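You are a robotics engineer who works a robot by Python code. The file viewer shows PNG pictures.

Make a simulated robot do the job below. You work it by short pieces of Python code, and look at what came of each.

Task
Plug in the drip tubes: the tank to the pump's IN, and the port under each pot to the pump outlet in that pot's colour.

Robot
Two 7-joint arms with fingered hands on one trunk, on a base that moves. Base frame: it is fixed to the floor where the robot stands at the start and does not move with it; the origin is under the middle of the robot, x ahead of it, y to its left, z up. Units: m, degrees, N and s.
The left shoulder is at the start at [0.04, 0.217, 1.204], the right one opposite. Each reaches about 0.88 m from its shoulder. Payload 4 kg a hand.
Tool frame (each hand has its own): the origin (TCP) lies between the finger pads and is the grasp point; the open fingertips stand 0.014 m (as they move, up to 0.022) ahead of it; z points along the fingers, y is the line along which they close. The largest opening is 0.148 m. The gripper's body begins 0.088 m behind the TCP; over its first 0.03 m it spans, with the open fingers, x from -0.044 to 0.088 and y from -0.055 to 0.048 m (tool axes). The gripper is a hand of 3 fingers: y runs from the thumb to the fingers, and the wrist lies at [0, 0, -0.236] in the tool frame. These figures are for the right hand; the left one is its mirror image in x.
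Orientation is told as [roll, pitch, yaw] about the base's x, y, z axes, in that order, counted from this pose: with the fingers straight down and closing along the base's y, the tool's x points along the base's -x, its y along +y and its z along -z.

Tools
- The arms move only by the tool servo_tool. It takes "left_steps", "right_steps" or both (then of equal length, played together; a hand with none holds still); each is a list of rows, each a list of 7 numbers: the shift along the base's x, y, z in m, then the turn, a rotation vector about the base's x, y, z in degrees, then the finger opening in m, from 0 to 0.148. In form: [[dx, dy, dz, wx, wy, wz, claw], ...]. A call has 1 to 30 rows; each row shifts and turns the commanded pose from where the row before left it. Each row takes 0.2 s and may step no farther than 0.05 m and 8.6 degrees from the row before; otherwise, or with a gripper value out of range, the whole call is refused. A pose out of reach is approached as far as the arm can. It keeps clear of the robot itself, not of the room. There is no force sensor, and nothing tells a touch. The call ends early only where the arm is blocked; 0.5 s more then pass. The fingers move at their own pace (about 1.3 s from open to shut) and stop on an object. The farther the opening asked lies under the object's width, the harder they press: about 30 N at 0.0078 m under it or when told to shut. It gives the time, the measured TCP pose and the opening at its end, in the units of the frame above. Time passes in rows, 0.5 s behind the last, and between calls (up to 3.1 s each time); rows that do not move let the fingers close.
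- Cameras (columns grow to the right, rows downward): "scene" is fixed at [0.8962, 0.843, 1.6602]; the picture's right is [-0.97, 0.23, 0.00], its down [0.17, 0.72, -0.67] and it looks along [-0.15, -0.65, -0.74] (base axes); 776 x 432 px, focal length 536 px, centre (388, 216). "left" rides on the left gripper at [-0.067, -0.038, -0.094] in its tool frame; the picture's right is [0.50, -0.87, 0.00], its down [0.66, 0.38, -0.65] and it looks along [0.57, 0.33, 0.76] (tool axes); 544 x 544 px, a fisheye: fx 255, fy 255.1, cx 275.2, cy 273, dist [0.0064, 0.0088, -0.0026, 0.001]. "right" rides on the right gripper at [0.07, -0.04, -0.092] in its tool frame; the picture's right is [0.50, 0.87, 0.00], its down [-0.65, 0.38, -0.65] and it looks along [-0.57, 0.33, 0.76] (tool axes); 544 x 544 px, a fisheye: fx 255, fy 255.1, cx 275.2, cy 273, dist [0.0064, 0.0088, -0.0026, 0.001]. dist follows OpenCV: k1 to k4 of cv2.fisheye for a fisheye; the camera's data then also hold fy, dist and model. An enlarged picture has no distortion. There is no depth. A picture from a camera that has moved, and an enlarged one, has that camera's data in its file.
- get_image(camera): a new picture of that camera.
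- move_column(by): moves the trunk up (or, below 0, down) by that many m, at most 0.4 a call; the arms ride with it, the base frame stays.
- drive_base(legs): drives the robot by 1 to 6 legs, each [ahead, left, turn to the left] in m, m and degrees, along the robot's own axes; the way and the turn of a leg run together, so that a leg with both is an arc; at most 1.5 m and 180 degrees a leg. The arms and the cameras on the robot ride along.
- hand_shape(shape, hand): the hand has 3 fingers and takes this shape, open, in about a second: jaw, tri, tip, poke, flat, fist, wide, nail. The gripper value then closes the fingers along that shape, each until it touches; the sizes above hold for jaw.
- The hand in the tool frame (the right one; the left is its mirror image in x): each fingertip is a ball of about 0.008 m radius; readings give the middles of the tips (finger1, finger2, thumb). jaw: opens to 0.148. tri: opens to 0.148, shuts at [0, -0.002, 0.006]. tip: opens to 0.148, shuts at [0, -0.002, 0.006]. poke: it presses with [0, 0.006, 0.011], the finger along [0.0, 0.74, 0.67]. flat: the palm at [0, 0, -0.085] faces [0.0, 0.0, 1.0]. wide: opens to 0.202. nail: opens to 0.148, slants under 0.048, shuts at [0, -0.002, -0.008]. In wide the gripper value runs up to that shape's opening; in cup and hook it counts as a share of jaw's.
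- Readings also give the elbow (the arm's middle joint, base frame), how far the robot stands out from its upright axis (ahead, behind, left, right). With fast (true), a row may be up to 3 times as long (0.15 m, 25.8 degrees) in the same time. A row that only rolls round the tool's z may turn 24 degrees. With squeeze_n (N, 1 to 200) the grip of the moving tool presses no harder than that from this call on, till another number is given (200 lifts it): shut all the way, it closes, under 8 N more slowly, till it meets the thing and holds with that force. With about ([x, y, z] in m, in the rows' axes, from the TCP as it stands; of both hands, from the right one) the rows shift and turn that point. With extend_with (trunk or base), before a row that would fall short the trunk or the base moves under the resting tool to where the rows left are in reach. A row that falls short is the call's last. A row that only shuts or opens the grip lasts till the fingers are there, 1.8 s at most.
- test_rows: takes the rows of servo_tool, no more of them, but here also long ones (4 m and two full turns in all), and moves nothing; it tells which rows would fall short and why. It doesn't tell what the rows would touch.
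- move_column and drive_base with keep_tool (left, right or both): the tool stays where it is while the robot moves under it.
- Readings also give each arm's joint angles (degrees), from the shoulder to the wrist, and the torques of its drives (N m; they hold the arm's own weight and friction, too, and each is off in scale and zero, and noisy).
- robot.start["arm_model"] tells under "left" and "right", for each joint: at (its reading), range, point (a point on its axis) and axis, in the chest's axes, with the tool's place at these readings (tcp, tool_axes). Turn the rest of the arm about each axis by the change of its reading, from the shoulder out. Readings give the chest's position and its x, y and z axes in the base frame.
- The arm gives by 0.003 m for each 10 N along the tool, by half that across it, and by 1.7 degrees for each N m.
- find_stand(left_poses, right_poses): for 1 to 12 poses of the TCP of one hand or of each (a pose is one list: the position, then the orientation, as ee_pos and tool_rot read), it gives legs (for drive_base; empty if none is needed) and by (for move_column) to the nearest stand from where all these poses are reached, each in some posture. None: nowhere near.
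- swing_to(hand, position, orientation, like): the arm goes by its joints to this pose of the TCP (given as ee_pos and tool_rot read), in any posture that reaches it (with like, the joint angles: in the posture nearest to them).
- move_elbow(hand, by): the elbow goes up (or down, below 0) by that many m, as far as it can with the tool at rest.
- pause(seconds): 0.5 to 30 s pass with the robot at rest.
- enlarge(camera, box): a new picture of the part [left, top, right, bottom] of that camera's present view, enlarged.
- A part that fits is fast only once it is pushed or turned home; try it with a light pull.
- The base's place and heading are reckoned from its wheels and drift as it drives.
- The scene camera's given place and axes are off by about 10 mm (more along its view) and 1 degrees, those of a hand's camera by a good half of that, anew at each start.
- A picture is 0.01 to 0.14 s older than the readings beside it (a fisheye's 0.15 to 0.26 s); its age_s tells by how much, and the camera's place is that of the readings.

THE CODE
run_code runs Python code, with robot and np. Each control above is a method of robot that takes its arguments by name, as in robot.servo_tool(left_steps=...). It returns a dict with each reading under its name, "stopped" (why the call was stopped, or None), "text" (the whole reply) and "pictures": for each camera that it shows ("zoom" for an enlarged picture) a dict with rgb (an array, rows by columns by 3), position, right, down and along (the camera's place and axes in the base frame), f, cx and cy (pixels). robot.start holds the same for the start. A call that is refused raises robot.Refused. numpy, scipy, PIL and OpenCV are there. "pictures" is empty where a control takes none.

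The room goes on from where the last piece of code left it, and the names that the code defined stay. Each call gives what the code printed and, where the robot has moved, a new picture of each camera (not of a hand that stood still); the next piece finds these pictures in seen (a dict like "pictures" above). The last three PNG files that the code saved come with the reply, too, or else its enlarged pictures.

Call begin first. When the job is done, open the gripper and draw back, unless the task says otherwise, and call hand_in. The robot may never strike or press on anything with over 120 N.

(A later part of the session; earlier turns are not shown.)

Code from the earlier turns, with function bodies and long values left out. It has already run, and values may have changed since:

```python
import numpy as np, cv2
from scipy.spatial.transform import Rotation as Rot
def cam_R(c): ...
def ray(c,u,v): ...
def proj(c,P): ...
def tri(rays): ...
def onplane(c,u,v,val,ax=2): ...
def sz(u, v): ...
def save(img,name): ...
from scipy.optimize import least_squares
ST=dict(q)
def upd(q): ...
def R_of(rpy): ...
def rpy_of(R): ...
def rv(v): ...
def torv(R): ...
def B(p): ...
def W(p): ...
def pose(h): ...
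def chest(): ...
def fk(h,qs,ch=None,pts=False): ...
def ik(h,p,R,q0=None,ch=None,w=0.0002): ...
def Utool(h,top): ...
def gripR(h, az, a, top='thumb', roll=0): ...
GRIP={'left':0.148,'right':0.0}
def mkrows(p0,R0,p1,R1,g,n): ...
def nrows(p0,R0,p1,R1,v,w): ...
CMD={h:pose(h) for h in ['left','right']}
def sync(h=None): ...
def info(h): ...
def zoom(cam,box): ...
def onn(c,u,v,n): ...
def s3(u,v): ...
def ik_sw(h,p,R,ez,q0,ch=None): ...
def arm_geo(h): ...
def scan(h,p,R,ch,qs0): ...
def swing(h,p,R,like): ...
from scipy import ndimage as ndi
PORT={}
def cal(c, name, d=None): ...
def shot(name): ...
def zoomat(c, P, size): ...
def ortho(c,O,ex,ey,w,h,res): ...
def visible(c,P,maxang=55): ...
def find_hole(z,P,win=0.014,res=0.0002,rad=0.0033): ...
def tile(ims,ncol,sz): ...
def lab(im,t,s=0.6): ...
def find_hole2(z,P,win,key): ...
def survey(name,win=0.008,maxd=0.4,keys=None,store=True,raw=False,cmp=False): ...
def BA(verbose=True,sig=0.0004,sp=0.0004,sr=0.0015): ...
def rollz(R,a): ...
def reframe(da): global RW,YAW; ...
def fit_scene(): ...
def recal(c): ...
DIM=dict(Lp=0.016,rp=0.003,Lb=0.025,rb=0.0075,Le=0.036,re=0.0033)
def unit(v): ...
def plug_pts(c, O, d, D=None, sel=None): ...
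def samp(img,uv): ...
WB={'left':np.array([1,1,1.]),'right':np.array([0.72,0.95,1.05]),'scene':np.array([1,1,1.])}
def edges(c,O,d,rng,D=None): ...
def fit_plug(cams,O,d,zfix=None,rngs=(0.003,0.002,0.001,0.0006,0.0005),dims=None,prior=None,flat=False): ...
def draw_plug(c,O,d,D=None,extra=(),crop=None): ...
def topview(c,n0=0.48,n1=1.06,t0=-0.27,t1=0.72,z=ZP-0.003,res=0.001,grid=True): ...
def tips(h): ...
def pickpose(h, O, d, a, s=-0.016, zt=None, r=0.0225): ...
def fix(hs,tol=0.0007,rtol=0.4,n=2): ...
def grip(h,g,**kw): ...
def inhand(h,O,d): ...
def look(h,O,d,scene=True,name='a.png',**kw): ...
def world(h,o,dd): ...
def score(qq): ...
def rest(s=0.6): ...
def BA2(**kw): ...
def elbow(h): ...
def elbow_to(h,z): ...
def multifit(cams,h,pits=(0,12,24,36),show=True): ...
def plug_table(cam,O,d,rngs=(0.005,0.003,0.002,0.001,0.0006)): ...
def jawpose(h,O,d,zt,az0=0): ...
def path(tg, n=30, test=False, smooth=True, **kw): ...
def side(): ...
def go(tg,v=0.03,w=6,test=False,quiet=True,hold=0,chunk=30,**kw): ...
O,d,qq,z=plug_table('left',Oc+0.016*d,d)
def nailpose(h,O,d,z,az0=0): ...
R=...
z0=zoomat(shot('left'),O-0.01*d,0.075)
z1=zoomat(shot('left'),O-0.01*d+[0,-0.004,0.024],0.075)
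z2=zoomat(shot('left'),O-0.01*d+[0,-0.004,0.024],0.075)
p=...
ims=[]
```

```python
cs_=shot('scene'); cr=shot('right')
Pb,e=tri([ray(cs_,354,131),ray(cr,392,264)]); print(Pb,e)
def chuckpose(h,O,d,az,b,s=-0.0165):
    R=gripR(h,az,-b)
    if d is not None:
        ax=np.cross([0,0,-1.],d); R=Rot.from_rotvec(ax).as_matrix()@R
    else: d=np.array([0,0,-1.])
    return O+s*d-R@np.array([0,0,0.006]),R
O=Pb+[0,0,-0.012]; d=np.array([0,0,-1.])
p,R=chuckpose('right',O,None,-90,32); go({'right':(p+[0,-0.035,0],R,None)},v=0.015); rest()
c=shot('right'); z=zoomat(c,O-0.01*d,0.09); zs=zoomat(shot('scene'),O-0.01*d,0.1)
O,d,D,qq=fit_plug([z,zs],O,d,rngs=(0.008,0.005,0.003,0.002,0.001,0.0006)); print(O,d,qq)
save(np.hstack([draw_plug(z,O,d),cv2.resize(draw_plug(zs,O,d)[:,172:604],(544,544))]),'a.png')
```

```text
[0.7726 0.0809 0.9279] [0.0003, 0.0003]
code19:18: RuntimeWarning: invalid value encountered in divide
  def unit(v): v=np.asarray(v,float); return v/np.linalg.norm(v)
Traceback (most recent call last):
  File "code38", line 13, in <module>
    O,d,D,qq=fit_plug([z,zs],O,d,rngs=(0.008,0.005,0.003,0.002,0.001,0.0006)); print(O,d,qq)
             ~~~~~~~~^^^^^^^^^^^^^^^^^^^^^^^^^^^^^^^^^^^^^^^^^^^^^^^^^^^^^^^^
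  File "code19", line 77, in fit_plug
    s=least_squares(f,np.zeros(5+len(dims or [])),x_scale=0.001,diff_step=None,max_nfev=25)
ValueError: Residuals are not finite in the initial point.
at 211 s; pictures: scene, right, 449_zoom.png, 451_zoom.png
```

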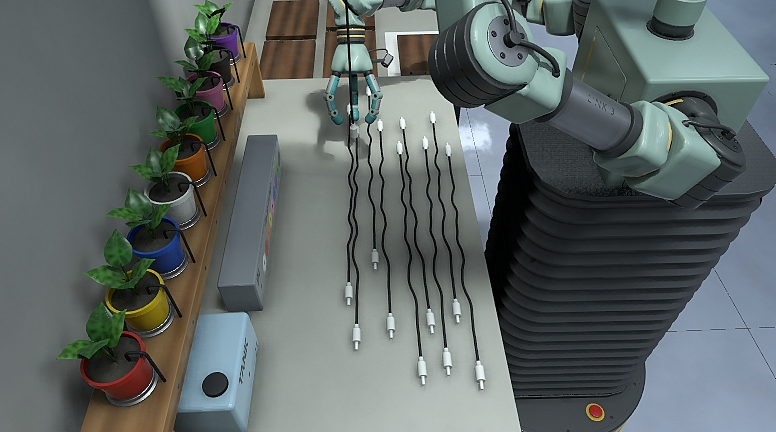

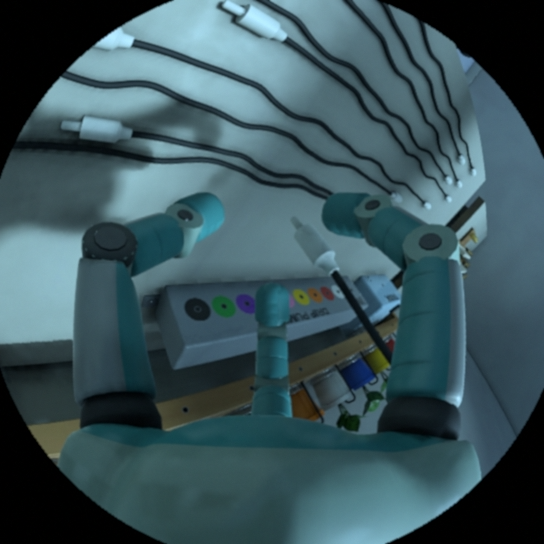

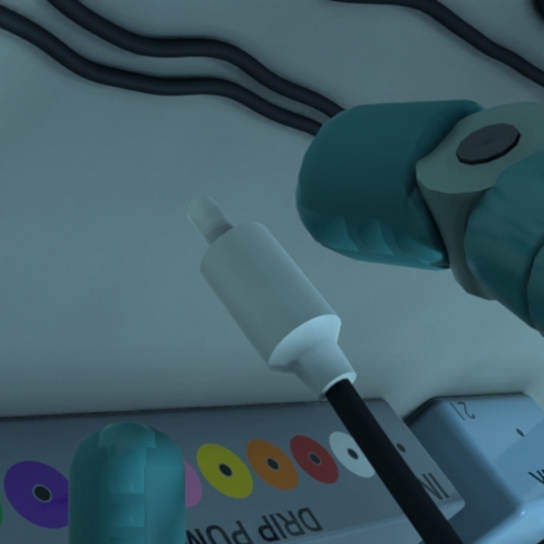

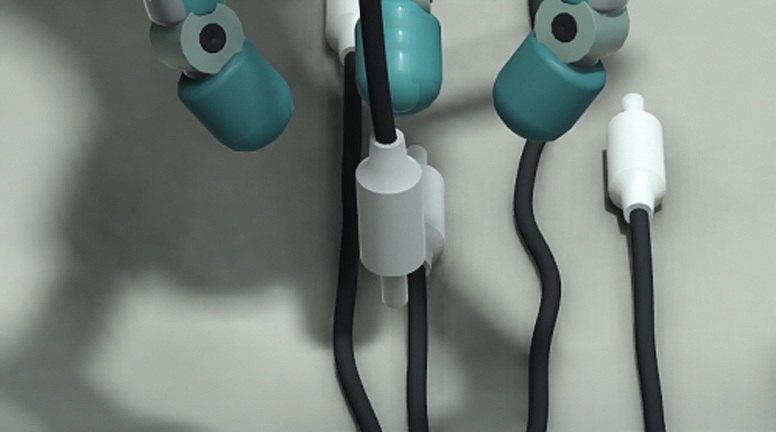

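```python
def plug_pts(c,O,d,D=None,sel=None):
    D=D or DIM; v=c['position']-O; h=v@d; vp=v-h*d; rho=np.linalg.norm(vp); e1=vp/rho; e2=np.cross(d,e1)
    P=[];T=[];I=[];K=[]
    for nm,s0,s1,r,n in [('body',-D['Lb']+0.001,-0.001,D['rb'],14),('pin',0.002,D['Lp']-0.0015,D['rp'],10)]:
        a=np.arccos(min(1,r/rho)); s=np.linspace(s0,s1,n)[:,None]
        for sg in (1,-1):
            P.append(O+s*d+r*(np.cos(a)*e1+sg*np.sin(a)*e2));T.append(np.tile(d,(n,1)));I.append(O+s*d);K+=[nm]*n
    for nm,s,r,sg,n,am in [('shoulder',0,D['rb'],1,14,75),('tip',D['Lp']-0.0003,D['rp']-0.0003,1,6,55),('end',-D['Le'],D['re'],-1,6,60),('rear',-D['Lb'],D['rb'],-1,10,70)]:
        facing=(h-s)*sg>0
        if nm=='end' and facing: r=0.0025
        a=np.radians(np.linspace(-am,am,n))[:,None]; fl=facing and nm=='tip'
        e=(np.cos(a)*e1+np.sin(a)*e2)*(-1 if fl else 1)
        P.append(O+s*d+r*e);T.append(np.cross(d,e));I.append(O+(s-sg*0.003)*d+r*e*(0.3 if fl else 1));K+=[nm]*n
    return np.vstack(P),np.vstack(T),np.vstack(I),np.array(K)
def perp(d):
    e1=unit(np.cross([0,0,1.] if abs(d[2])<0.9 else [1.,0,0],d)); return e1,np.cross(d,e1)
KINDS=['body','pin','shoulder','tip','end','rear']
def fit_plug(cams,O,d,zfix=None,rngs=(0.003,0.002,0.001,0.0006,0.0005),dims=None,prior=None,flat=False):
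    O=np.array(O,float);d=unit(d);D=dict(DIM)
    for rng in rngs:
        E=[edges(c,O,d,rng,D) for c in cams]
        e1,e2=perp(d)
        def un(x):
            D2=dict(D)
            for i,k in enumerate(dims or []): D2[k]=D[k]+x[5+i]
            d2=unit(d+(x[3]*e1+x[4]*e2)*50)
            return O+x[:3]+0.01*(d2-d),d2,D2
        def f(x):
            O2,d2,D2=un(x); r=[]
            for c,(m,n,ok,ppm,K) in zip(cams,E):
                e=((proj(c,plug_pts(c,O2,d2,D2)[0])-m)*n).sum(1)/ppm/max(rng/5,0.00012)
                r.append((np.sign(e)*np.sqrt(np.log1p(e*e)))[ok]*c.get('w',1))
            r.append(x[:3]*100); r.append(x[3:]*(600 if rng>0.0025 else 150))
            if zfix is not None: r.append([(O2[2]-0.0125*d2[2]-zfix)/0.00005])
            if flat: r.append([d2[2]/0.003])
            if prior: r.append(prior(O2,d2))
            return np.concatenate(r)
        s=least_squares(f,np.zeros(5+len(dims or [])),x_scale=0.001,max_nfev=25)
        O,d,D=un(s.x)
    q=[]
    for c in cams:
        m,n,ok,ppm,K=edges(c,O,d,0.0006,D); e=((proj(c,plug_pts(c,O,d,D)[0])-m)*n).sum(1)/ppm
        good=ok&(np.abs(e)<0.0003); q.append({k:int((good&(K==k)).sum()) for k in KINDS})
    return O,d,D,q
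O,d,D,qq=fit_plug([z,zs],O,d,rngs=(0.008,0.005,0.003,0.002,0.001,0.0006)); print(O,d,qq)
O2,d2,D,qq=fit_plug([z],O,d,rngs=(0.001,0.0006,0.0005),dims=['Lb','Le']); print(O2,d2,D,qq)
O3,d3,D,qq=fit_plug([zs],O,d,rngs=(0.001,0.0006,0.0005),dims=['Lb','Le']); print(O3,d3,D,qq)
save(np.hstack([draw_plug(z,O,d),cv2.resize(draw_plug(zs,O,d)[:,172:604],(544,544))]),'a.png')
```

```text
[0.7729 0.0836 0.9158] [ 0.0072 -0.0263 -0.9996] [{'body': 28, 'pin': 4, 'shoulder': 12, 'tip': 0, 'end': 0, 'rear': 1}, {'body': 17, 'pin': 7, 'shoulder': 13, 'tip': 5, 'end': 3, 'rear': 8}]
[0.7727 0.0836 0.9161] [ 0.0151  0.0134 -0.9998] {'Lp': 0.014, 'rp': 0.00295, 'Lb': np.float64(0.024101198580557304), 'rb': 0.00745, 'Le': np.float64(0.03458940152133335), 're': 0.0033} [{'body': 27, 'pin': 6, 'shoulder': 12, 'tip': 0, 'end': 1, 'rear': 10}]
[0.7724 0.0976 0.9275] [ 0.0095 -0.0234 -0.9997] {'Lp': 0.014, 'rp': 0.00295, 'Lb': np.float64(0.02397332552657137), 'rb': 0.00745, 'Le': np.float64(0.03391007154755847), 're': 0.0033} [{'body': 17, 'pin': 11, 'shoulder': 14, 'tip': 5, 'end': 6, 'rear': 8}]
at 211 s; pictures: a.png
```

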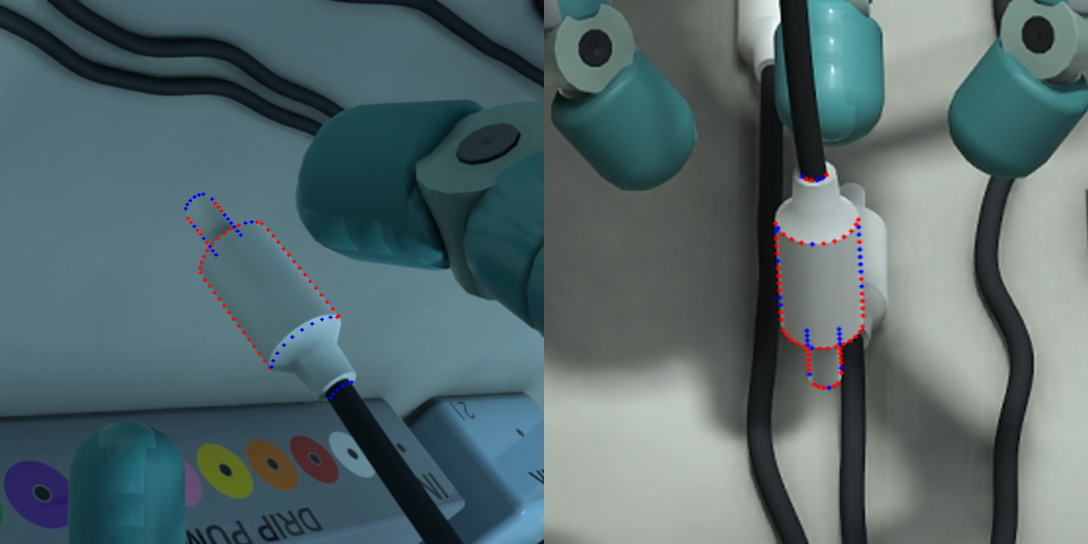

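```python
DIM.update(Lb=0.024,Le=0.034)
def chuckpose(h,O,az,b=28,s=-0.017):
    R=gripR(h,az,-b); return O+s*np.array([0,0,-1.])-R@np.array([0,0.001,0.006]),R
p,R=chuckpose('right',O,-90); go({'right':(p,R,0.04)},v=0.008); rest()
z=zoomat(shot('right'),O-0.01*d,0.08); O,d,D,qq=fit_plug([z],O,d); print(O,d,qq,inhand('right',O,d))
im0=draw_plug(z,O,d)
p,R=chuckpose('right',O,-90); sync('right'); go({'right':(p,R,None)},v=0.008)
grip('right',0.0,squeeze_n=10); rest(1.0); print(ST['right_fingertips'],ST['right_finger_gap'])
def hfit(h,extra=(),bs=(5,17,29),ss=(0.017,),show=False):
    p,R=pose(h); T=tips(h); C=T.mean(0); z=zoomat(shot(h),C+0.002*R[:,2],0.075); res=[]
    for b in bs:
        dd=R@np.array([0,-np.sin(np.radians(b)),np.cos(np.radians(b))])
        for s in ss:
            O2,d2,D,qq=fit_plug([z]+list(extra),C+s*dd,dd,rngs=(0.004,0.003,0.002,0.001,0.0006,0.0005)); res.append((score(qq),O2,d2,qq))
            if show: print(b,score(qq),*inhand(h,O2,d2))
    _,O,d,qq=max(res,key=lambda a:a[0]); o,dd=inhand(h,O,d)
    print(h,[list(x.values()) for x in qq],'in hand',o,dd,'b %.1f side %.1f'%(np.degrees(np.arctan2(-dd[1],dd[2])),np.degrees(np.arcsin(dd[0]))),'tipdist',np.array([np.linalg.norm(np.cross(t-O,d)) for t in T]),'axial',(T-O)@d)
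    return O,d,z
zs=zoomat(shot('scene'),O-0.01*d,0.1)
O,d,z=hfit('right',show=True)
save(tile([im0,draw_plug(z,O,d),draw_plug(zs,O,d)[:,172:604]],3,480),'a.png')
```

```text
[0.7726 0.0842 0.9154] [ 0.0108 -0.0081 -0.9999] [{'body': 27, 'pin': 5, 'shoulder': 9, 'tip': 3, 'end': 3, 'rear': 9}] (array([ 0.0006, -0.0061,  0.0213]), array([-0.0108, -0.4782,  0.8782]))
right gap 0.0127 tips [[0.0126, 0.0074, 0.0051], [-0.0121, 0.0054, 0.0054], [0.0001, -0.0111, 0.0052]]
[[0.0126, 0.0074, 0.0051], [-0.0114, 0.0072, 0.0045], [0.0001, -0.0111, 0.0052]] 0.0127
5 14 [ 0.008  -0.0075  0.0057] [-0.0563 -0.0395  0.9976]
17 35 [ 0.0018 -0.0038  0.0221] [ 0.0934 -0.3794  0.9205]
29 14 [-0.0037 -0.0058  0.0263] [ 0.0681 -0.5121  0.8562]
right [[7, 7, 10, 2, 6, 3]] in hand [ 0.0018 -0.0038  0.0221] [ 0.0934 -0.3794  0.9205] b 22.4 side 5.4 tipdist [0.0132 0.0118 0.0132] axial [-0.0189 -0.0216 -0.0129]
at 216 s; pictures: scene, right, a.png
```

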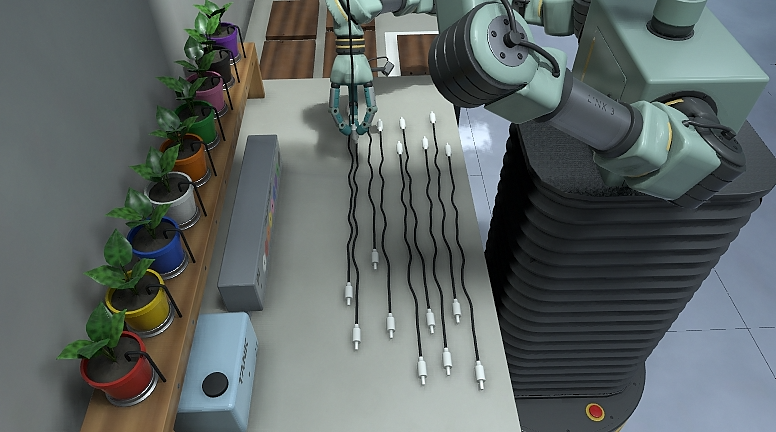

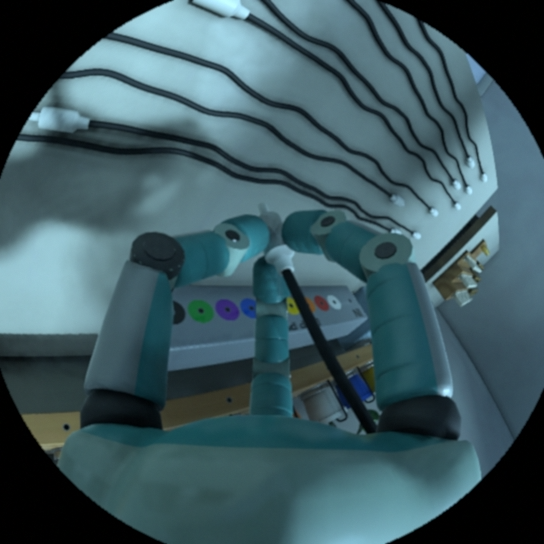

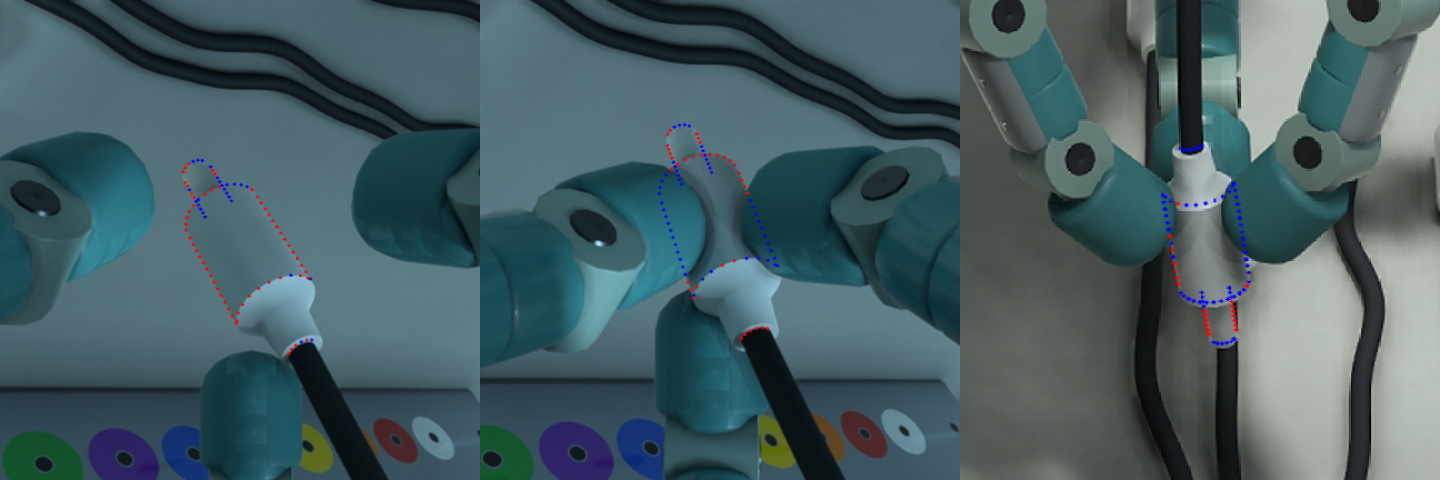

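```python
IH={'right':inhand('right',O,d)}
wp={'left':[([0.80,0.27,1.34],gripR('left',-15,65)),([0.80,0.42,1.20],gripR('left',0,40))],
    'right':[([0.78,0.05,1.02],gripR('right',-80,-5)),([0.81,0.08,1.17],gripR('right',-30,45))]}
t=path(dict(wp),test=True); print(t[:200])
if t.startswith('every'):
    path(wp,n=26); info('left'); info('right')
    wp={'left':[([0.78,0.45,1.07],gripR('left',0,15)),([0.76,0.41,0.93],gripR('left',0,0))],
        'right':[([0.82,0.17,1.28],gripR('right',0,70)),([0.83,0.31,1.36],gripR('right',20,85))]}
    t=path(dict(wp),test=True); print(t[:200])
    if t.startswith('every'): path(wp,n=26); info('left'); info('right')
rest(); O,d,z=hfit('right'); save(draw_plug(z,O,d),'a.png')
```

```text
every row is in reach
left fingertips at the last pose, as now bent (base frame): [[0.851, 0.287, 1.203], [0.846, 0.262, 1.201], [0.868, 0.272, 1.218]]
right fingertips at the last pose, as now bent (
left [0.7997 0.419  1.1992] q [111.8, 40.5, -74.0, 111.4, 120.5, -123.4, -68.3] elbow [0.571 0.664 1.272] gap 0.0182
right [0.8103 0.0812 1.1705] q [114.6, 24.0, -87.4, 105.2, 125.4, -141.0, -23.6] elbow [ 0.592 -0.104  1.299] gap 0.0116
every row is in reach
left fingertips at the last pose, as now bent (base frame): [[0.813, 0.282, 0.939], [0.808, 0.258, 0.938], [0.836, 0.267, 0.938]]
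right fingertips at the last pose, as now bent (
left [0.7582 0.4107 0.9283] q [87.0, 37.3, -82.7, 100.8, 127.4, -117.4, -76.0] elbow [0.603 0.646 1.137] gap 0.0173
right [0.8303 0.3105 1.3601] q [99.8, 6.8, -55.6, 104.7, 61.8, -107.5, -86.7] elbow [ 0.639 -0.003  1.232] gap 0.0117
right [[4, 3, 7, 4, 6, 5]] in hand [ 0.001  -0.0037  0.024 ] [ 0.0474 -0.3283  0.9434] b 19.2 side 2.7 tipdist [0.0124 0.0124 0.0128] axial [-0.0203 -0.0216 -0.0155]
at 229 s; pictures: scene, right, left, a.png
```

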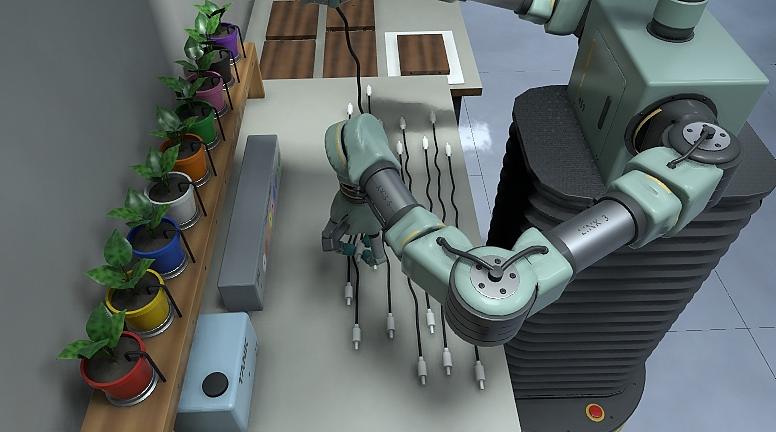

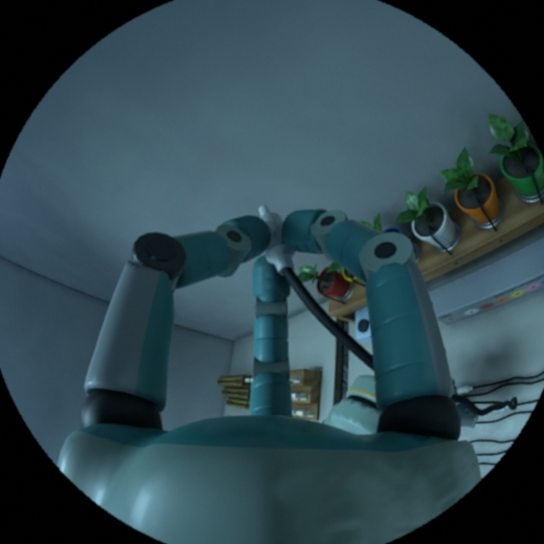

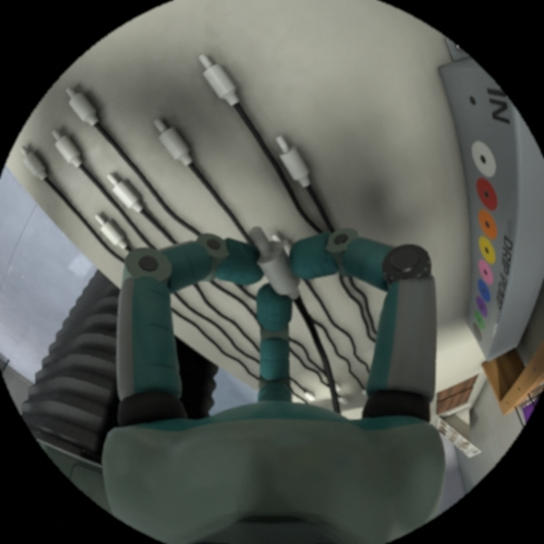

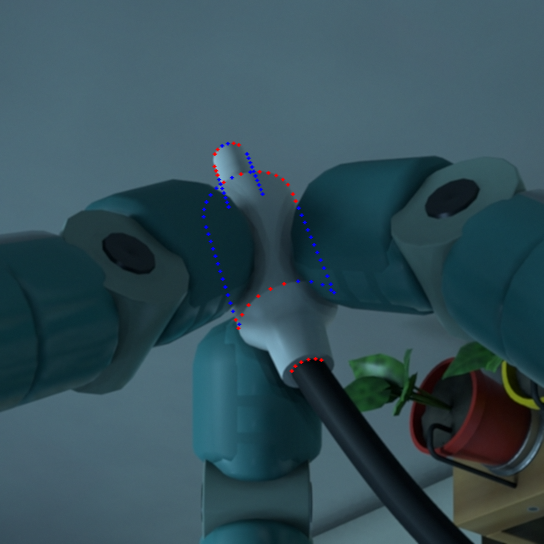

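```python
go({'left':(None,None,0.06)},hold=1)
go({'left':([0.76,0.50,0.95],gripR('left',20,0),None),'right':([0.83,0.31,1.44],None,None)},v=0.015)
upd(robot.hand_shape(shape='jaw',hand='left')); GRIP['left']=0.148
go({'left':([0.76,0.40,0.935],gripR('left',90,-28),0.055)}); rest(); info('left'); info('right')
zs=zoomat(shot('scene'),np.array([0.76,0.29,0.93]),0.2); save(zs['rgb'],'a.png')
```

```text
left [0.7593 0.4003 0.9328] q [86.3, 49.3, -85.7, 99.6, 129.7, -83.7, -17.4] elbow [0.557 0.708 1.136] gap 0.0548
right [0.8308 0.3105 1.4405] q [109.1, 4.7, -52.0, 92.7, 67.3, -104.2, -93.7] elbow [0.624 0.009 1.289] gap 0.0113
at 238 s; pictures: scene, right, left, a.png
```

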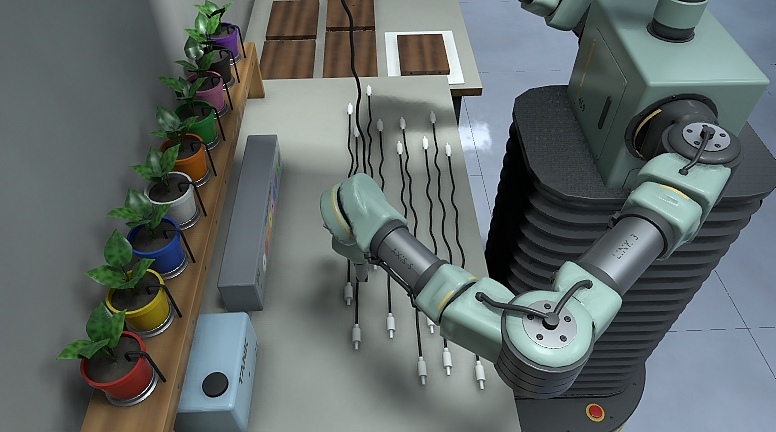

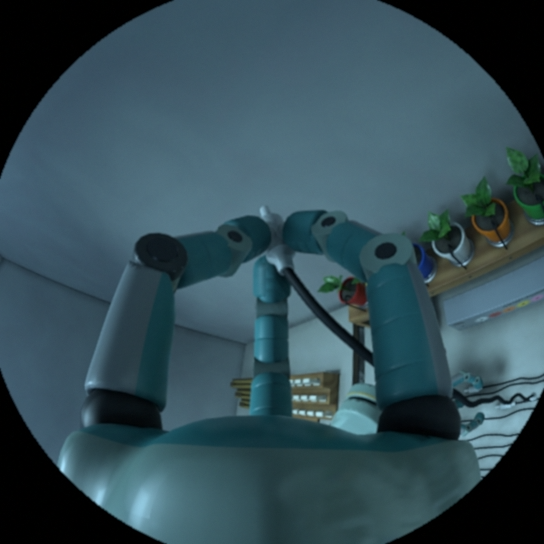

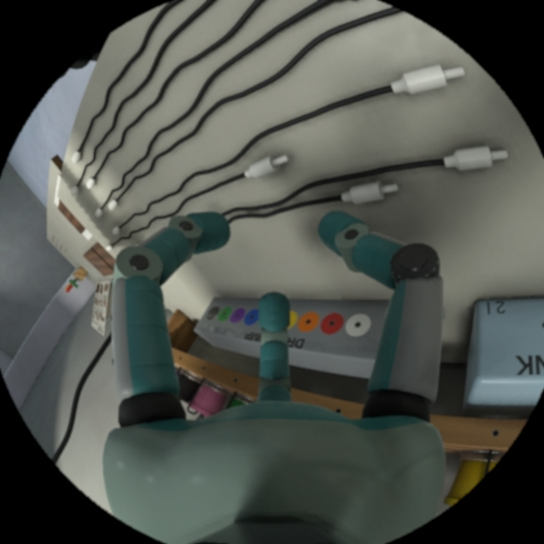

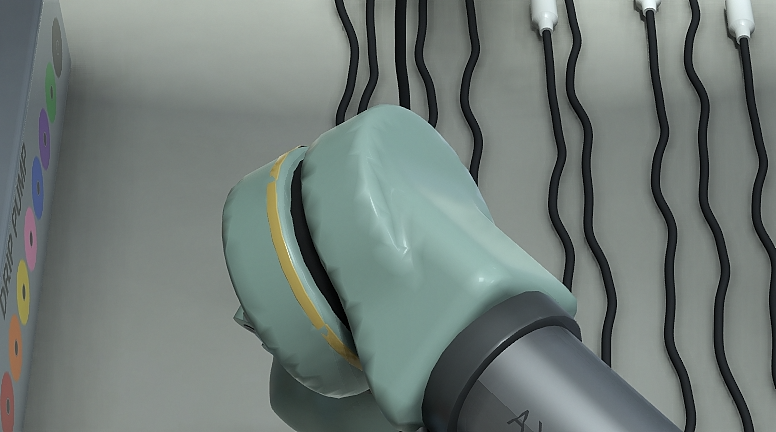

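```python
def coarse(z,Og,d,span=(0.035,0.035,0.008),step=0.0012):
    g=cv2.GaussianBlur(z['rgb'].astype(np.float32),(0,0),2)/WB[z['name']]
    lum=g.mean(2); sat=(g.max(2)-g.min(2))/(g.max(2)+1); med=np.percentile(lum,70)
    dark=np.clip((0.55*med-lum)/(0.25*med),0,1)*np.clip((0.5-sat)/0.15,0.2,1); white=np.clip((lum-0.5*med)/(0.3*med),0,1)*np.clip((0.32-sat)/0.1,0,1)
    ax=[np.arange(-s,s+1e-9,step if s>0.012 else 0.004) if s>0 else np.zeros(1) for s in span]
    G=np.stack(np.meshgrid(*ax,indexing='ij'),-1).reshape(-1,3); C=Og+G
    e=unit(np.cross(d,z['position']-Og))
    def S(img,off):
        uv=(proj(z,C+off)-0.5); return ndi.map_coordinates(img,[uv[:,1],uv[:,0]],order=1,cval=0)
    sc=sum(S(dark,-s*d) for s in (0.0385,0.041,0.045,0.05))*1.0
    sc+=sum(S(white,-s*d) for s in (0.031,0.028,0.022,0.015))*1.0
    sc+=sum(S(white,-0.015*d+k*e) for k in (-0.005,0.005))*0.5
    sc-=sum(S(dark,-s*d+k*e) for s in (0.04,0.046) for k in (-0.0045,0.0045))*0.4
    sc-=((G/np.maximum(span,1e-6))**2).sum(1)*0.15
    i=sc.argmax(); return C[i],sc[i]
def find_hang(h,Og,span=(0.03,0.03,0.008)):
    d=np.array([0,0,-1.]); c=shot(h); z=zoomat(c,Og+[0,0,0.025],0.13); O0,s=coarse(z,Og,d,span)
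    z=zoomat(c,O0+[0,0,0.012],0.085); v=unit(O0-z['position']); res=[]
    for k in (0,-0.008,0.008):
        r=fit_plug([z],O0+k*v,d,rngs=(0.004,0.003,0.002,0.001,0.0006),prior=lambda O,dd:dd[:2]/0.08); res.append(r)
    O,dd,D,qq=max(res,key=lambda r:score(r[3])); print('hang',O0,'%.1f'%s,'->',O,dd,list(qq[0].values()))
    return O,dd,score(qq),draw_plug(z,O,dd)
Og=np.array([0.768,0.288,0.916])
p,R=chuckpose('left',Og,90); go({'left':(p+[0,0.035,0],R,None)},v=0.015); rest()
O,d,s,im=find_hang('left',Og); save(im,'a.png')
```

```text
hang [0.7968 0.2628 0.924 ] 6.3 -> [0.8005 0.2512 0.922 ] [-0.0103 -0.0147 -0.9998] [3, 0, 0, 0, 2, 0]
at 240 s; pictures: scene, left, a.png
```

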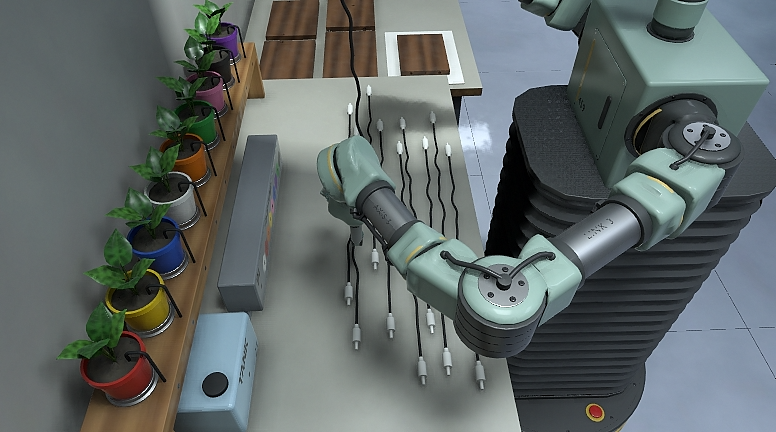

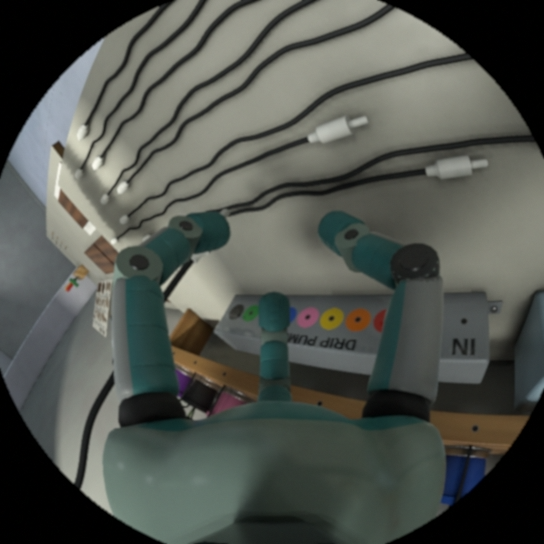

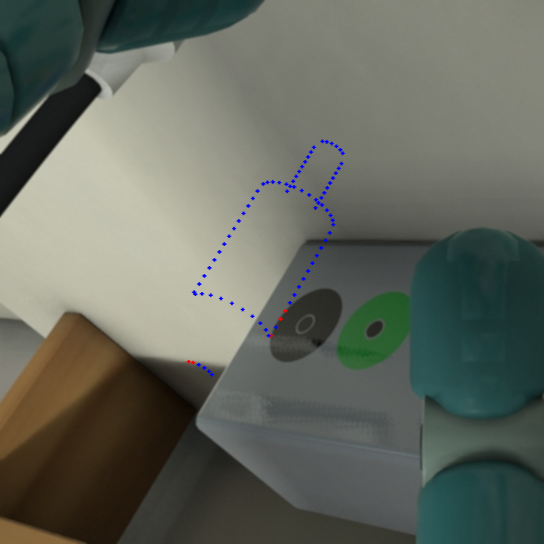

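```python
Pe=onplane(shot('left'),190,261,0.95); print(Pe)
Og=Pe-[0,0,0.034]
p,R=chuckpose('left',Og,90); go({'left':(p+[0,0.05,0.03],R,0.07)},v=0.015); rest()
O,d,s,im=find_hang('left',Og); save(im,'a.png')
```

```text
[0.7425 0.2834 0.95  ]
hang [0.7413 0.2834 0.916 ] 9.0 -> [0.7457 0.2724 0.9084] [-0.0516  0.0115 -0.9986] [27, 10, 10, 6, 1, 10]
at 242 s; pictures: scene, left, a.png
```

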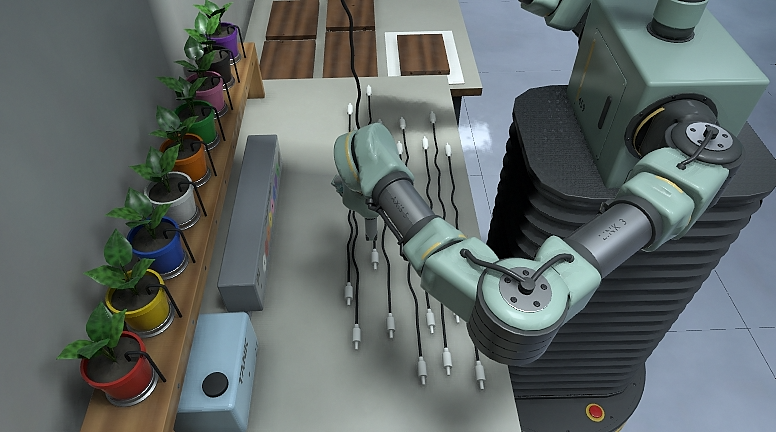

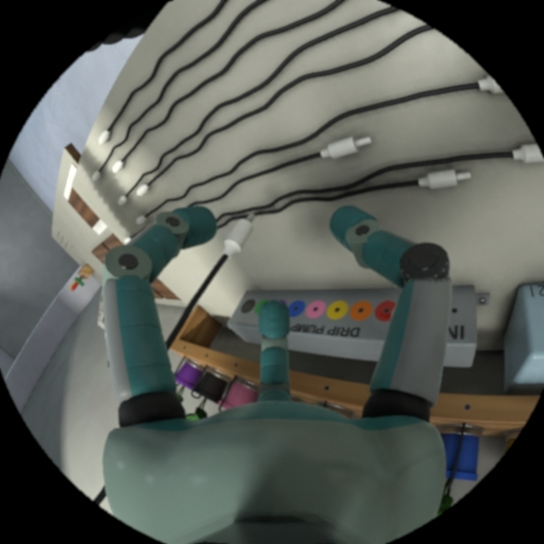

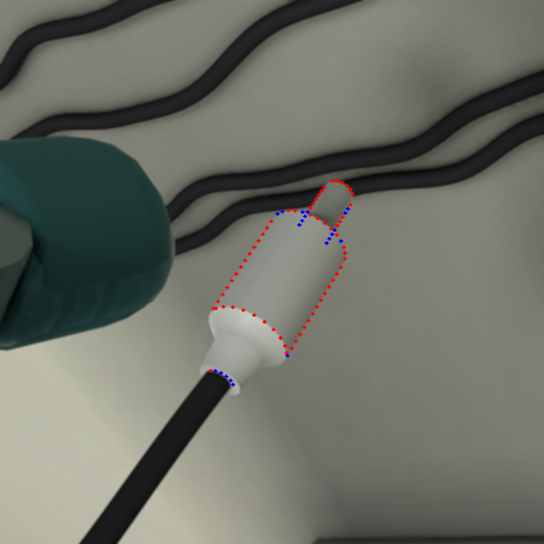

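```python
def chuck(h,O,az,s=-0.0155,b=28,sq=10):
    p,R=chuckpose(h,O,az,b,s); back=np.array([np.cos(np.radians(az)),np.sin(np.radians(az)),0])
    go({h:(p+0.03*back+[0,0,0.005],R,0.05)},v=0.02); go({h:(p,R,0.042)},v=0.008); rest(0.5)
    d=np.array([0,0,-1.]); z=zoomat(shot(h),O-0.01*d,0.08); v=unit(O-z['position'])
    O,d,D,qq=max([fit_plug([z],O+k*v,d,prior=lambda O,dd:dd[:2]/0.08) for k in (0,-0.003,0.003)],key=lambda r:score(r[3]))
    print('pre',O,d,list(qq[0].values())); im0=draw_plug(z,O,d)
    if score(qq)<30: save(im0,'a.png'); raise RuntimeError('poor fit')
    p,R=chuckpose(h,O+s*(d-[0,0,-1.]),az,b,s); sync(h); go({h:(p,R,None)},v=0.008)
    go({h:(None,None,0.0)},hold=1,squeeze_n=sq); rest(0.6); print('gap',ST[h+'_finger_gap'])
    O,d,z=hfit(h); IH[h]=inhand(h,O,d)
    return [im0,draw_plug(z,O,d)]
ims=chuck('left',O,90)
O,d,z=hfit('right'); IH['right']=inhand('right',O,d)
save(tile(ims+[draw_plug(z,O,d)],3,420),'a.png')
```

```text
pre [0.746  0.2699 0.907 ] [-0.0917  0.0562 -0.9942] [28, 9, 14, 0, 5, 0]
gap 0.0098
left [[6, 0, 0, 2, 2, 4]] in hand [-0.0032 -0.0109  0.0138] [-0.0742 -0.5794  0.8117] b 35.5 side -4.3 tipdist [0.0142 0.0168 0.0042] axial [-0.0148 -0.0172 -0.0066]
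right [[3, 4, 8, 4, 6, 5]] in hand [ 0.0015 -0.0044  0.0252] [ 0.0438 -0.3082  0.9503] b 18.0 side 2.5 tipdist [0.0124 0.0136 0.0122] axial [-0.021  -0.0233 -0.0171]
at 248 s; pictures: scene, left, a.png
```

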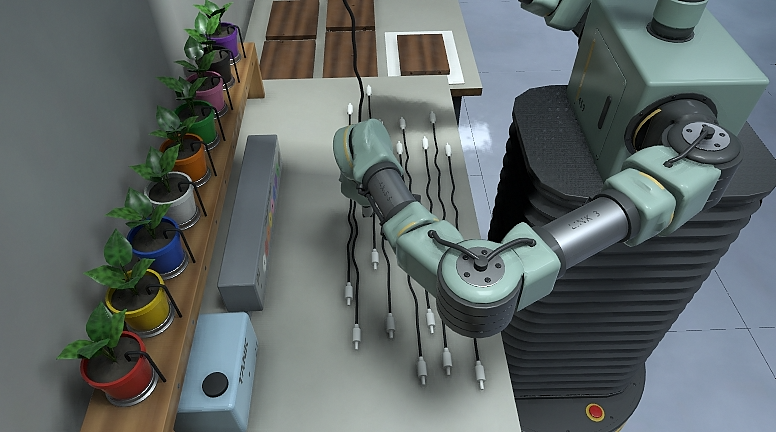

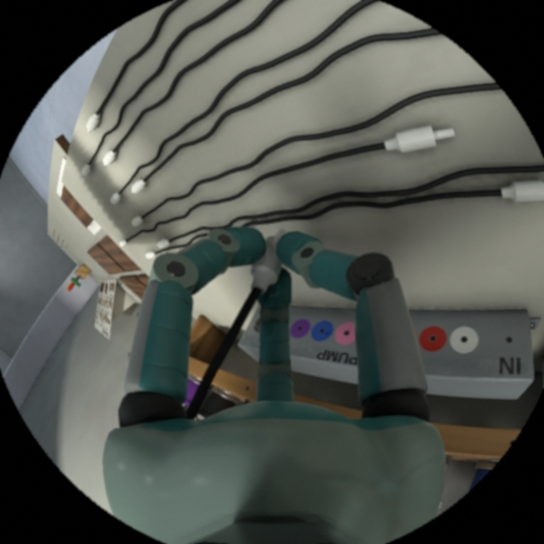

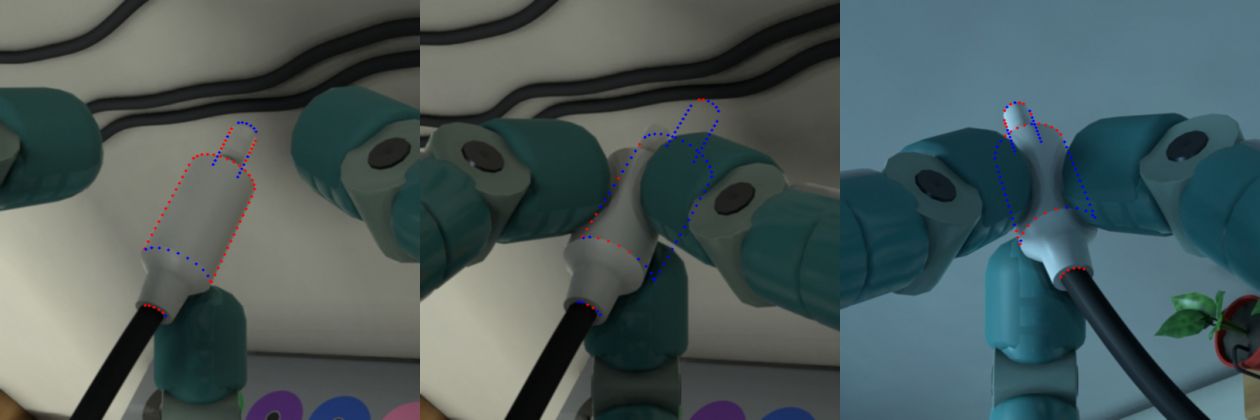

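```python
def hfit(h,extra=(),bs=(10,22,34),ss=(0.017,),dys=(0,0.003),show=False,start=None):
    p,R=pose(h); T=tips(h); C=T.mean(0); z=zoomat(shot(h),C+0.002*R[:,2],0.075); res=[]
    pr=lambda O,d:(np.linalg.norm(np.cross(T-O,d),axis=1)-0.0128)/0.0012
    starts=[start] if start is not None else []
    for b in bs:
        dd=R@np.array([0,-np.sin(np.radians(b)),np.cos(np.radians(b))])
        starts+=[(C+s*dd+dy*R[:,1],dd) for s in ss for dy in dys]
    for O0,dd in starts:
        O2,d2,D,qq=fit_plug([z]+list(extra),O0,dd,rngs=(0.004,0.003,0.002,0.001,0.0006,0.0005) if start is None or O0 is not start[0] else (0.002,0.001,0.0006,0.0005),prior=pr); res.append((score(qq),O2,d2,qq))
        if show: print(score(qq),*inhand(h,O2,d2))
    _,O,d,qq=max(res,key=lambda a:a[0]); o,dd=inhand(h,O,d)
    print(h,[list(x.values()) for x in qq],'in hand',o,dd,'b %.1f side %.1f'%(np.degrees(np.arctan2(-dd[1],dd[2])),np.degrees(np.arcsin(dd[0]))),'tipdist',np.array([np.linalg.norm(np.cross(t-O,d)) for t in T]),'axial',(T-O)@d)
    return O,d,z
print(ST['left_fingertips'])
O,d,z=hfit('left',show=True); IH['left']=inhand('left',O,d); save(draw_plug(z,O,d,extra=tips('left')),'a.png')
```

```text
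[[-0.0125, 0.006, 0.0067], [0.0123, 0.0058, 0.0059], [-0.0006, -0.0101, 0.0065]]
12 [ 0.0021 -0.0021  0.0243] [ 0.0555 -0.1685  0.9841]
26 [-0.0012 -0.0023  0.0175] [ 0.0085 -0.3308  0.9436]
7 [ 0.0005 -0.0063  0.025 ] [-0.0313 -0.3802  0.9244]
25 [-0.0013 -0.0023  0.0173] [ 0.0115 -0.3273  0.9448]
15 [-0.0013 -0.0055  0.0208] [-0.1012 -0.5095  0.8545]
17 [-0.0015 -0.0044  0.0211] [-0.1215 -0.4572  0.881 ]
left [[8, 4, 7, 0, 0, 7]] in hand [-0.0012 -0.0023  0.0175] [ 0.0085 -0.3308  0.9436] b 19.3 side 0.5 tipdist [0.012  0.0141 0.011 ] axial [-0.013  -0.0135 -0.0078]
at 248 s; pictures: a.png
```

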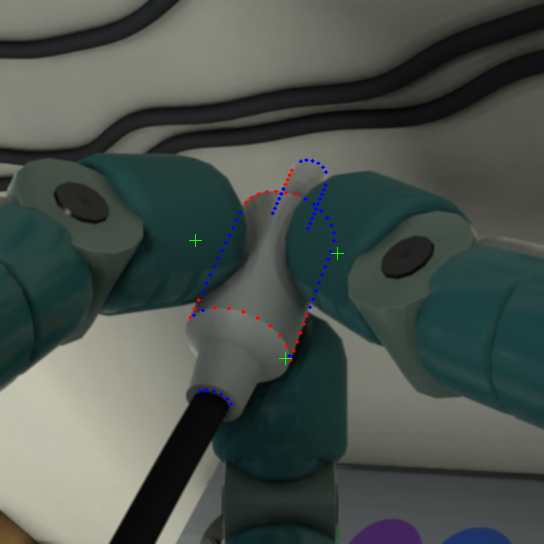

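```python
def insR(h,dd,roll=0,aim=(1.,0,0)):
    aim=unit(aim); ut=np.array([0,-1.,0]); u=unit(ut-(ut@dd)*dd); up=np.array([0,0,1.]); up=unit(up-(up@aim)*aim)
    return rv(aim*roll)@np.c_[aim,up,np.cross(aim,up)]@np.c_[dd,u,np.cross(dd,u)].T
def inspose(h,key,gap,roll=0,off=(0,0,0)):
    # gap: distance of the pin tip before the face (negative: inside)
    o,dd=IH[h]; R=insR(h,dd,roll); O=PORT[key]-np.array([gap+DIM['Lp'],0,0])+off
    return O-R@o,R
wp={'left':[([0.75,0.36,0.97],gripR('left',75,-10)),([0.78,0.55,1.0],gripR('left',30,35)),([0.80,0.68,0.98],gripR('left',0,62))],
    'right':[([0.83,0.32,1.33],gripR('right',15,82)),([0.83,0.39,1.25],gripR('right',10,78))]}
t=path(dict(wp),test=True); print(t[:100])
if t.startswith('every'):
    path(wp,n=24); info('left'); info('right')
    p,R=inspose('right','p_IN',0.015)
    wp={'right':[(p+[-0.04,0,0.08],R),(p,R)]}
    t=path(dict(wp),test=True); print(t[:100])
    if t.startswith('every'): path(wp,n=20); info('right')
rest(0.5)
O,d,z=hfit('right',start=world('right',*IH['right']),bs=()); IH['right']=inhand('right',O,d)
zh=zoomat(shot('right'),PORT['p_IN'],0.05); Q,s,vis=find_hole(zh,PORT['p_IN'],0.005); print('hole',Q,s,(Q-PORT['p_IN'])*1000,'tip',O+0.014*d,d)
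zs=zoomat(shot('scene'),PORT['p_IN']-[0.02,0,0],0.11)
save(tile([draw_plug(z,O,d,extra=[PORT['p_IN']]),draw_plug(zs,O,d,extra=[PORT['p_IN']])[:,172:604]],2,520),'a.png')
```

```text
every row is in reach
left fingertips at the last pose, as now bent (base frame): [[0.912, 0.541, 0.
left [0.7998 0.6798 0.9809] q [74.9, 86.6, -86.4, 121.3, 38.1, -45.2, -99.1] elbow [0.353 0.816 1.144] gap 0.0097
right [0.831  0.3909 1.2503] q [94.9, -7.5, -67.3, 97.0, 59.8, -123.0, -66.9] elbow [0.64  0.091 1.197] gap 0.0102
every row is in reach
right fingertips at the last pose, as now bent (base frame): [[0.95, 0.253, 0.
right [0.8861 0.4283 0.8625] q [67.6, -17.1, -102.8, 62.7, 25.1, -90.8, -51.0] elbow [0.596 0.15  1.016] gap 0.0102
right [[0, 3, 1, 1, 6, 4]] in hand [ 0.0005 -0.0039  0.0264] [ 0.0257 -0.314   0.9491] b 18.3 side 1.5 tipdist [0.0126 0.0127 0.0131] axial [-0.0222 -0.024  -0.018 ]
hole [0.9409 0.4251 0.861 ] 12.950181007385254 [ 0.     -1.3827  0.7362] tip [0.9263 0.4293 0.8581] [0.9997 0.025  0.005 ]
at 260 s; pictures: scene, right, left, a.png
```

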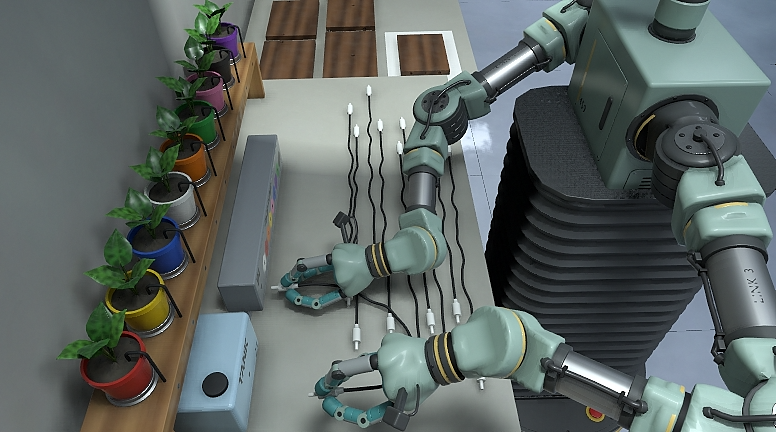

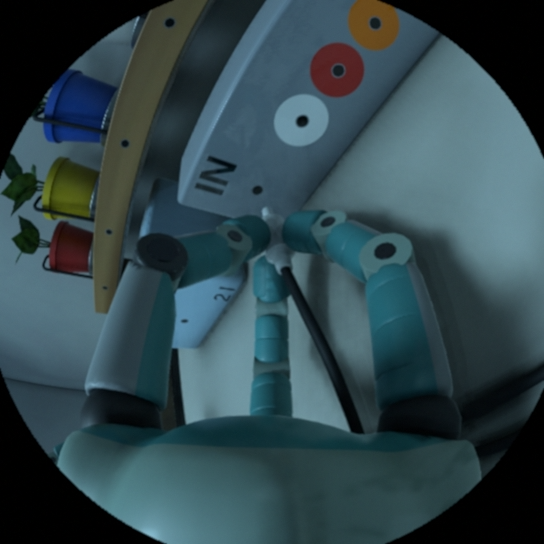

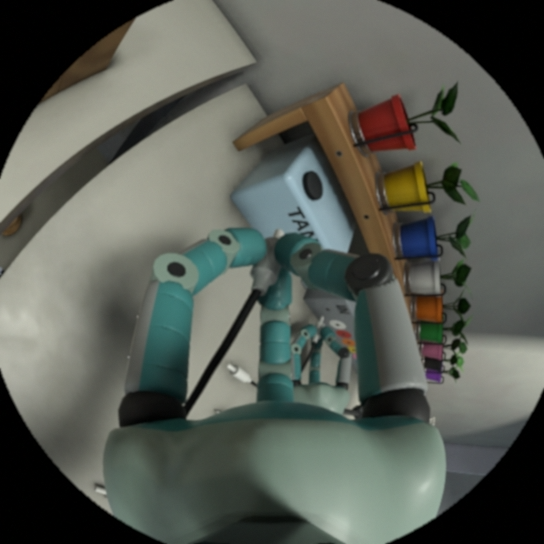

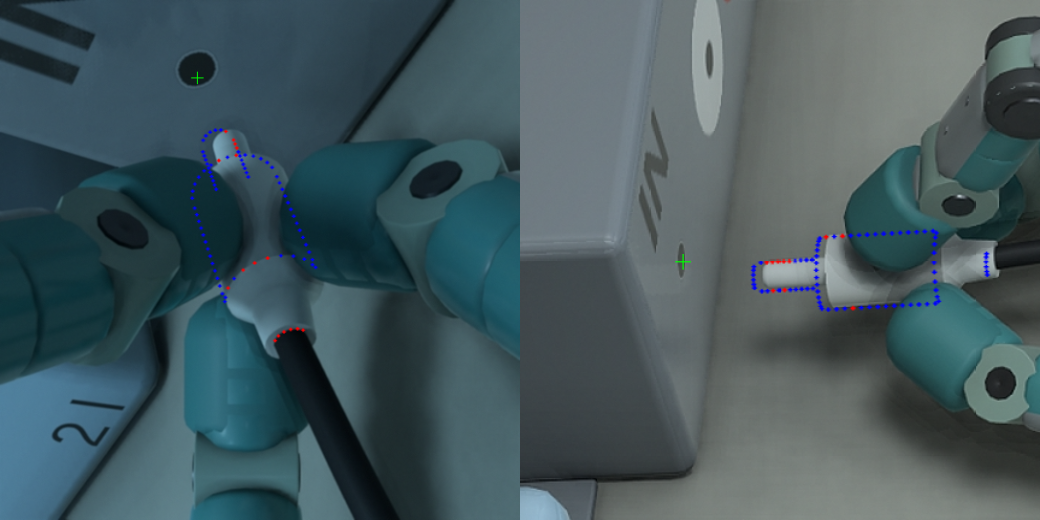

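```python
def anchor(c,Q,P):
    # shift camera so that its ray to the measured hole Q passes through P
    v=unit(Q-c['position']); s=(P-Q)-((P-Q)@v)*v; o=dict(c); o['position']=c['position']+s; o.pop('f32',None); return o,s
def scene_hole(zs,P):
    u=proj(zs,P); ppm=np.linalg.norm(proj(zs,P+0.001*zs['right'])-u)/0.001
    a=np.linspace(0,2*np.pi,40,endpoint=False)
    ring=lambda r:proj(zs,P+r*np.c_[0*a,np.cos(a),np.sin(a)])
    g=cv2.GaussianBlur(zs['rgb'].astype(np.float32),(0,0),0.7); ins=np.vstack([ring(0.001),ring(0.0025)]); out=np.vstack([ring(0.0058),ring(0.007)])
    best=(0,0,0); k=np.arange(-0.0015,0.00151,0.0001)*ppm
    for du in k:
        I=samp(g,(ins[None]+np.stack([0*k+du,k],1)[:,None])); Ou=samp(g,(out[None]+np.stack([0*k+du,k],1)[:,None]))
        s=np.linalg.norm(I.mean(1)-Ou.mean(1),axis=1)/np.sqrt(I.var(1).sum(1)+Ou.var(1).sum(1)+150); j=s.argmax()
        if s[j]>best[0]: best=(s[j],du,k[j])
    o,dr=ray(zs,u[0]+best[1],u[1]+best[2]); return o+dr*((P-o)@dr),best[0]
ANC={}
def measure(h,key,hole=True,use_scene=True,full=False):
    P=PORT[key]; O0,d0=world(h,*IH[h]); T=tips(h)
    c=shot(h); z=zoomat(c,(O0-0.01*d0)*0.75+P*0.25,0.09); cams=[]
    if hole:
        Q,s,vis=find_hole2(z,P,0.004,key)
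        if s>2.5: ANC[h]=anchor(z,Q,P)[1]
        else: print('hole not seen',s)
    sh=ANC.get(h,np.zeros(3)); z['position']=z['position']+sh; T=T+sh; O0=O0+sh; cams=[z]
    if use_scene:
        zs=zoomat(shot('scene'),P-[0.022,0,0],0.085)
        if hole:
            Q,s=scene_hole(zs,P); ANC['scene']=anchor(zs,Q,P)[1] if s>1.2 else np.zeros(3)
            print('anchors mm',(sh*1000).round(1),(ANC['scene']*1000).round(1),'%.1f'%s)
        zs['position']=zs['position']+ANC.get('scene',0); cams.append(zs)
    pr=lambda O,d:(np.linalg.norm(np.cross(T-O,d),axis=1)-0.0128)/0.002
    res=[fit_plug(cams,O0,d0,rngs=(0.002,0.001,0.0006,0.0005),prior=pr)]
    if full or min(sum(x.values()) for x in res[0][3])<22:
        for dl in [(0,0,0),(-0.002,0,0),(0.002,0,0),(0,0.002,0),(0,-0.002,0),(0,0,0.002),(0,0,-0.002)]:
            res.append(fit_plug(cams,O0+dl,d0,rngs=(0.0035,0.002,0.001,0.0006,0.0005),prior=pr))
    O,d,D,qq=max(res,key=lambda r:score(r[3]))
    IH[h]=inhand(h,O-sh,d); tip=O+DIM['Lp']*d-P
    print(h,key,[list(x.values()) for x in qq],'tip-port mm',(tip*1000).round(2),'yaw %.1f pitch %.1f'%(np.degrees(np.arcsin(d[1])),np.degrees(np.arcsin(d[2]))),'axial',((T-O)@d*1000).round(1),'b %.1f'%np.degrees(np.arccos(IH[h][1][2])))
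    ims=[draw_plug(z,O,d,extra=[P])]+([draw_plug(zs,O,d,extra=[P])[:,172:604]] if use_scene else [])
    return O,d,qq,ims
O,d,qq,ims=measure('right','p_IN',full=True); save(tile(ims,2,520),'a.png')
```

```text
anchors mm [-0.7  1.  -0.4] [-0.4  0.6 -0.5] 4.4
right p_IN [[4, 3, 6, 2, 6, 4], [6, 9, 13, 2, 5, 3]] tip-port mm [-16.77   2.31  -4.39] yaw 1.0 pitch -3.2 axial [-20.4 -22.4 -17.3] b 14.9
at 260 s; pictures: a.png
```

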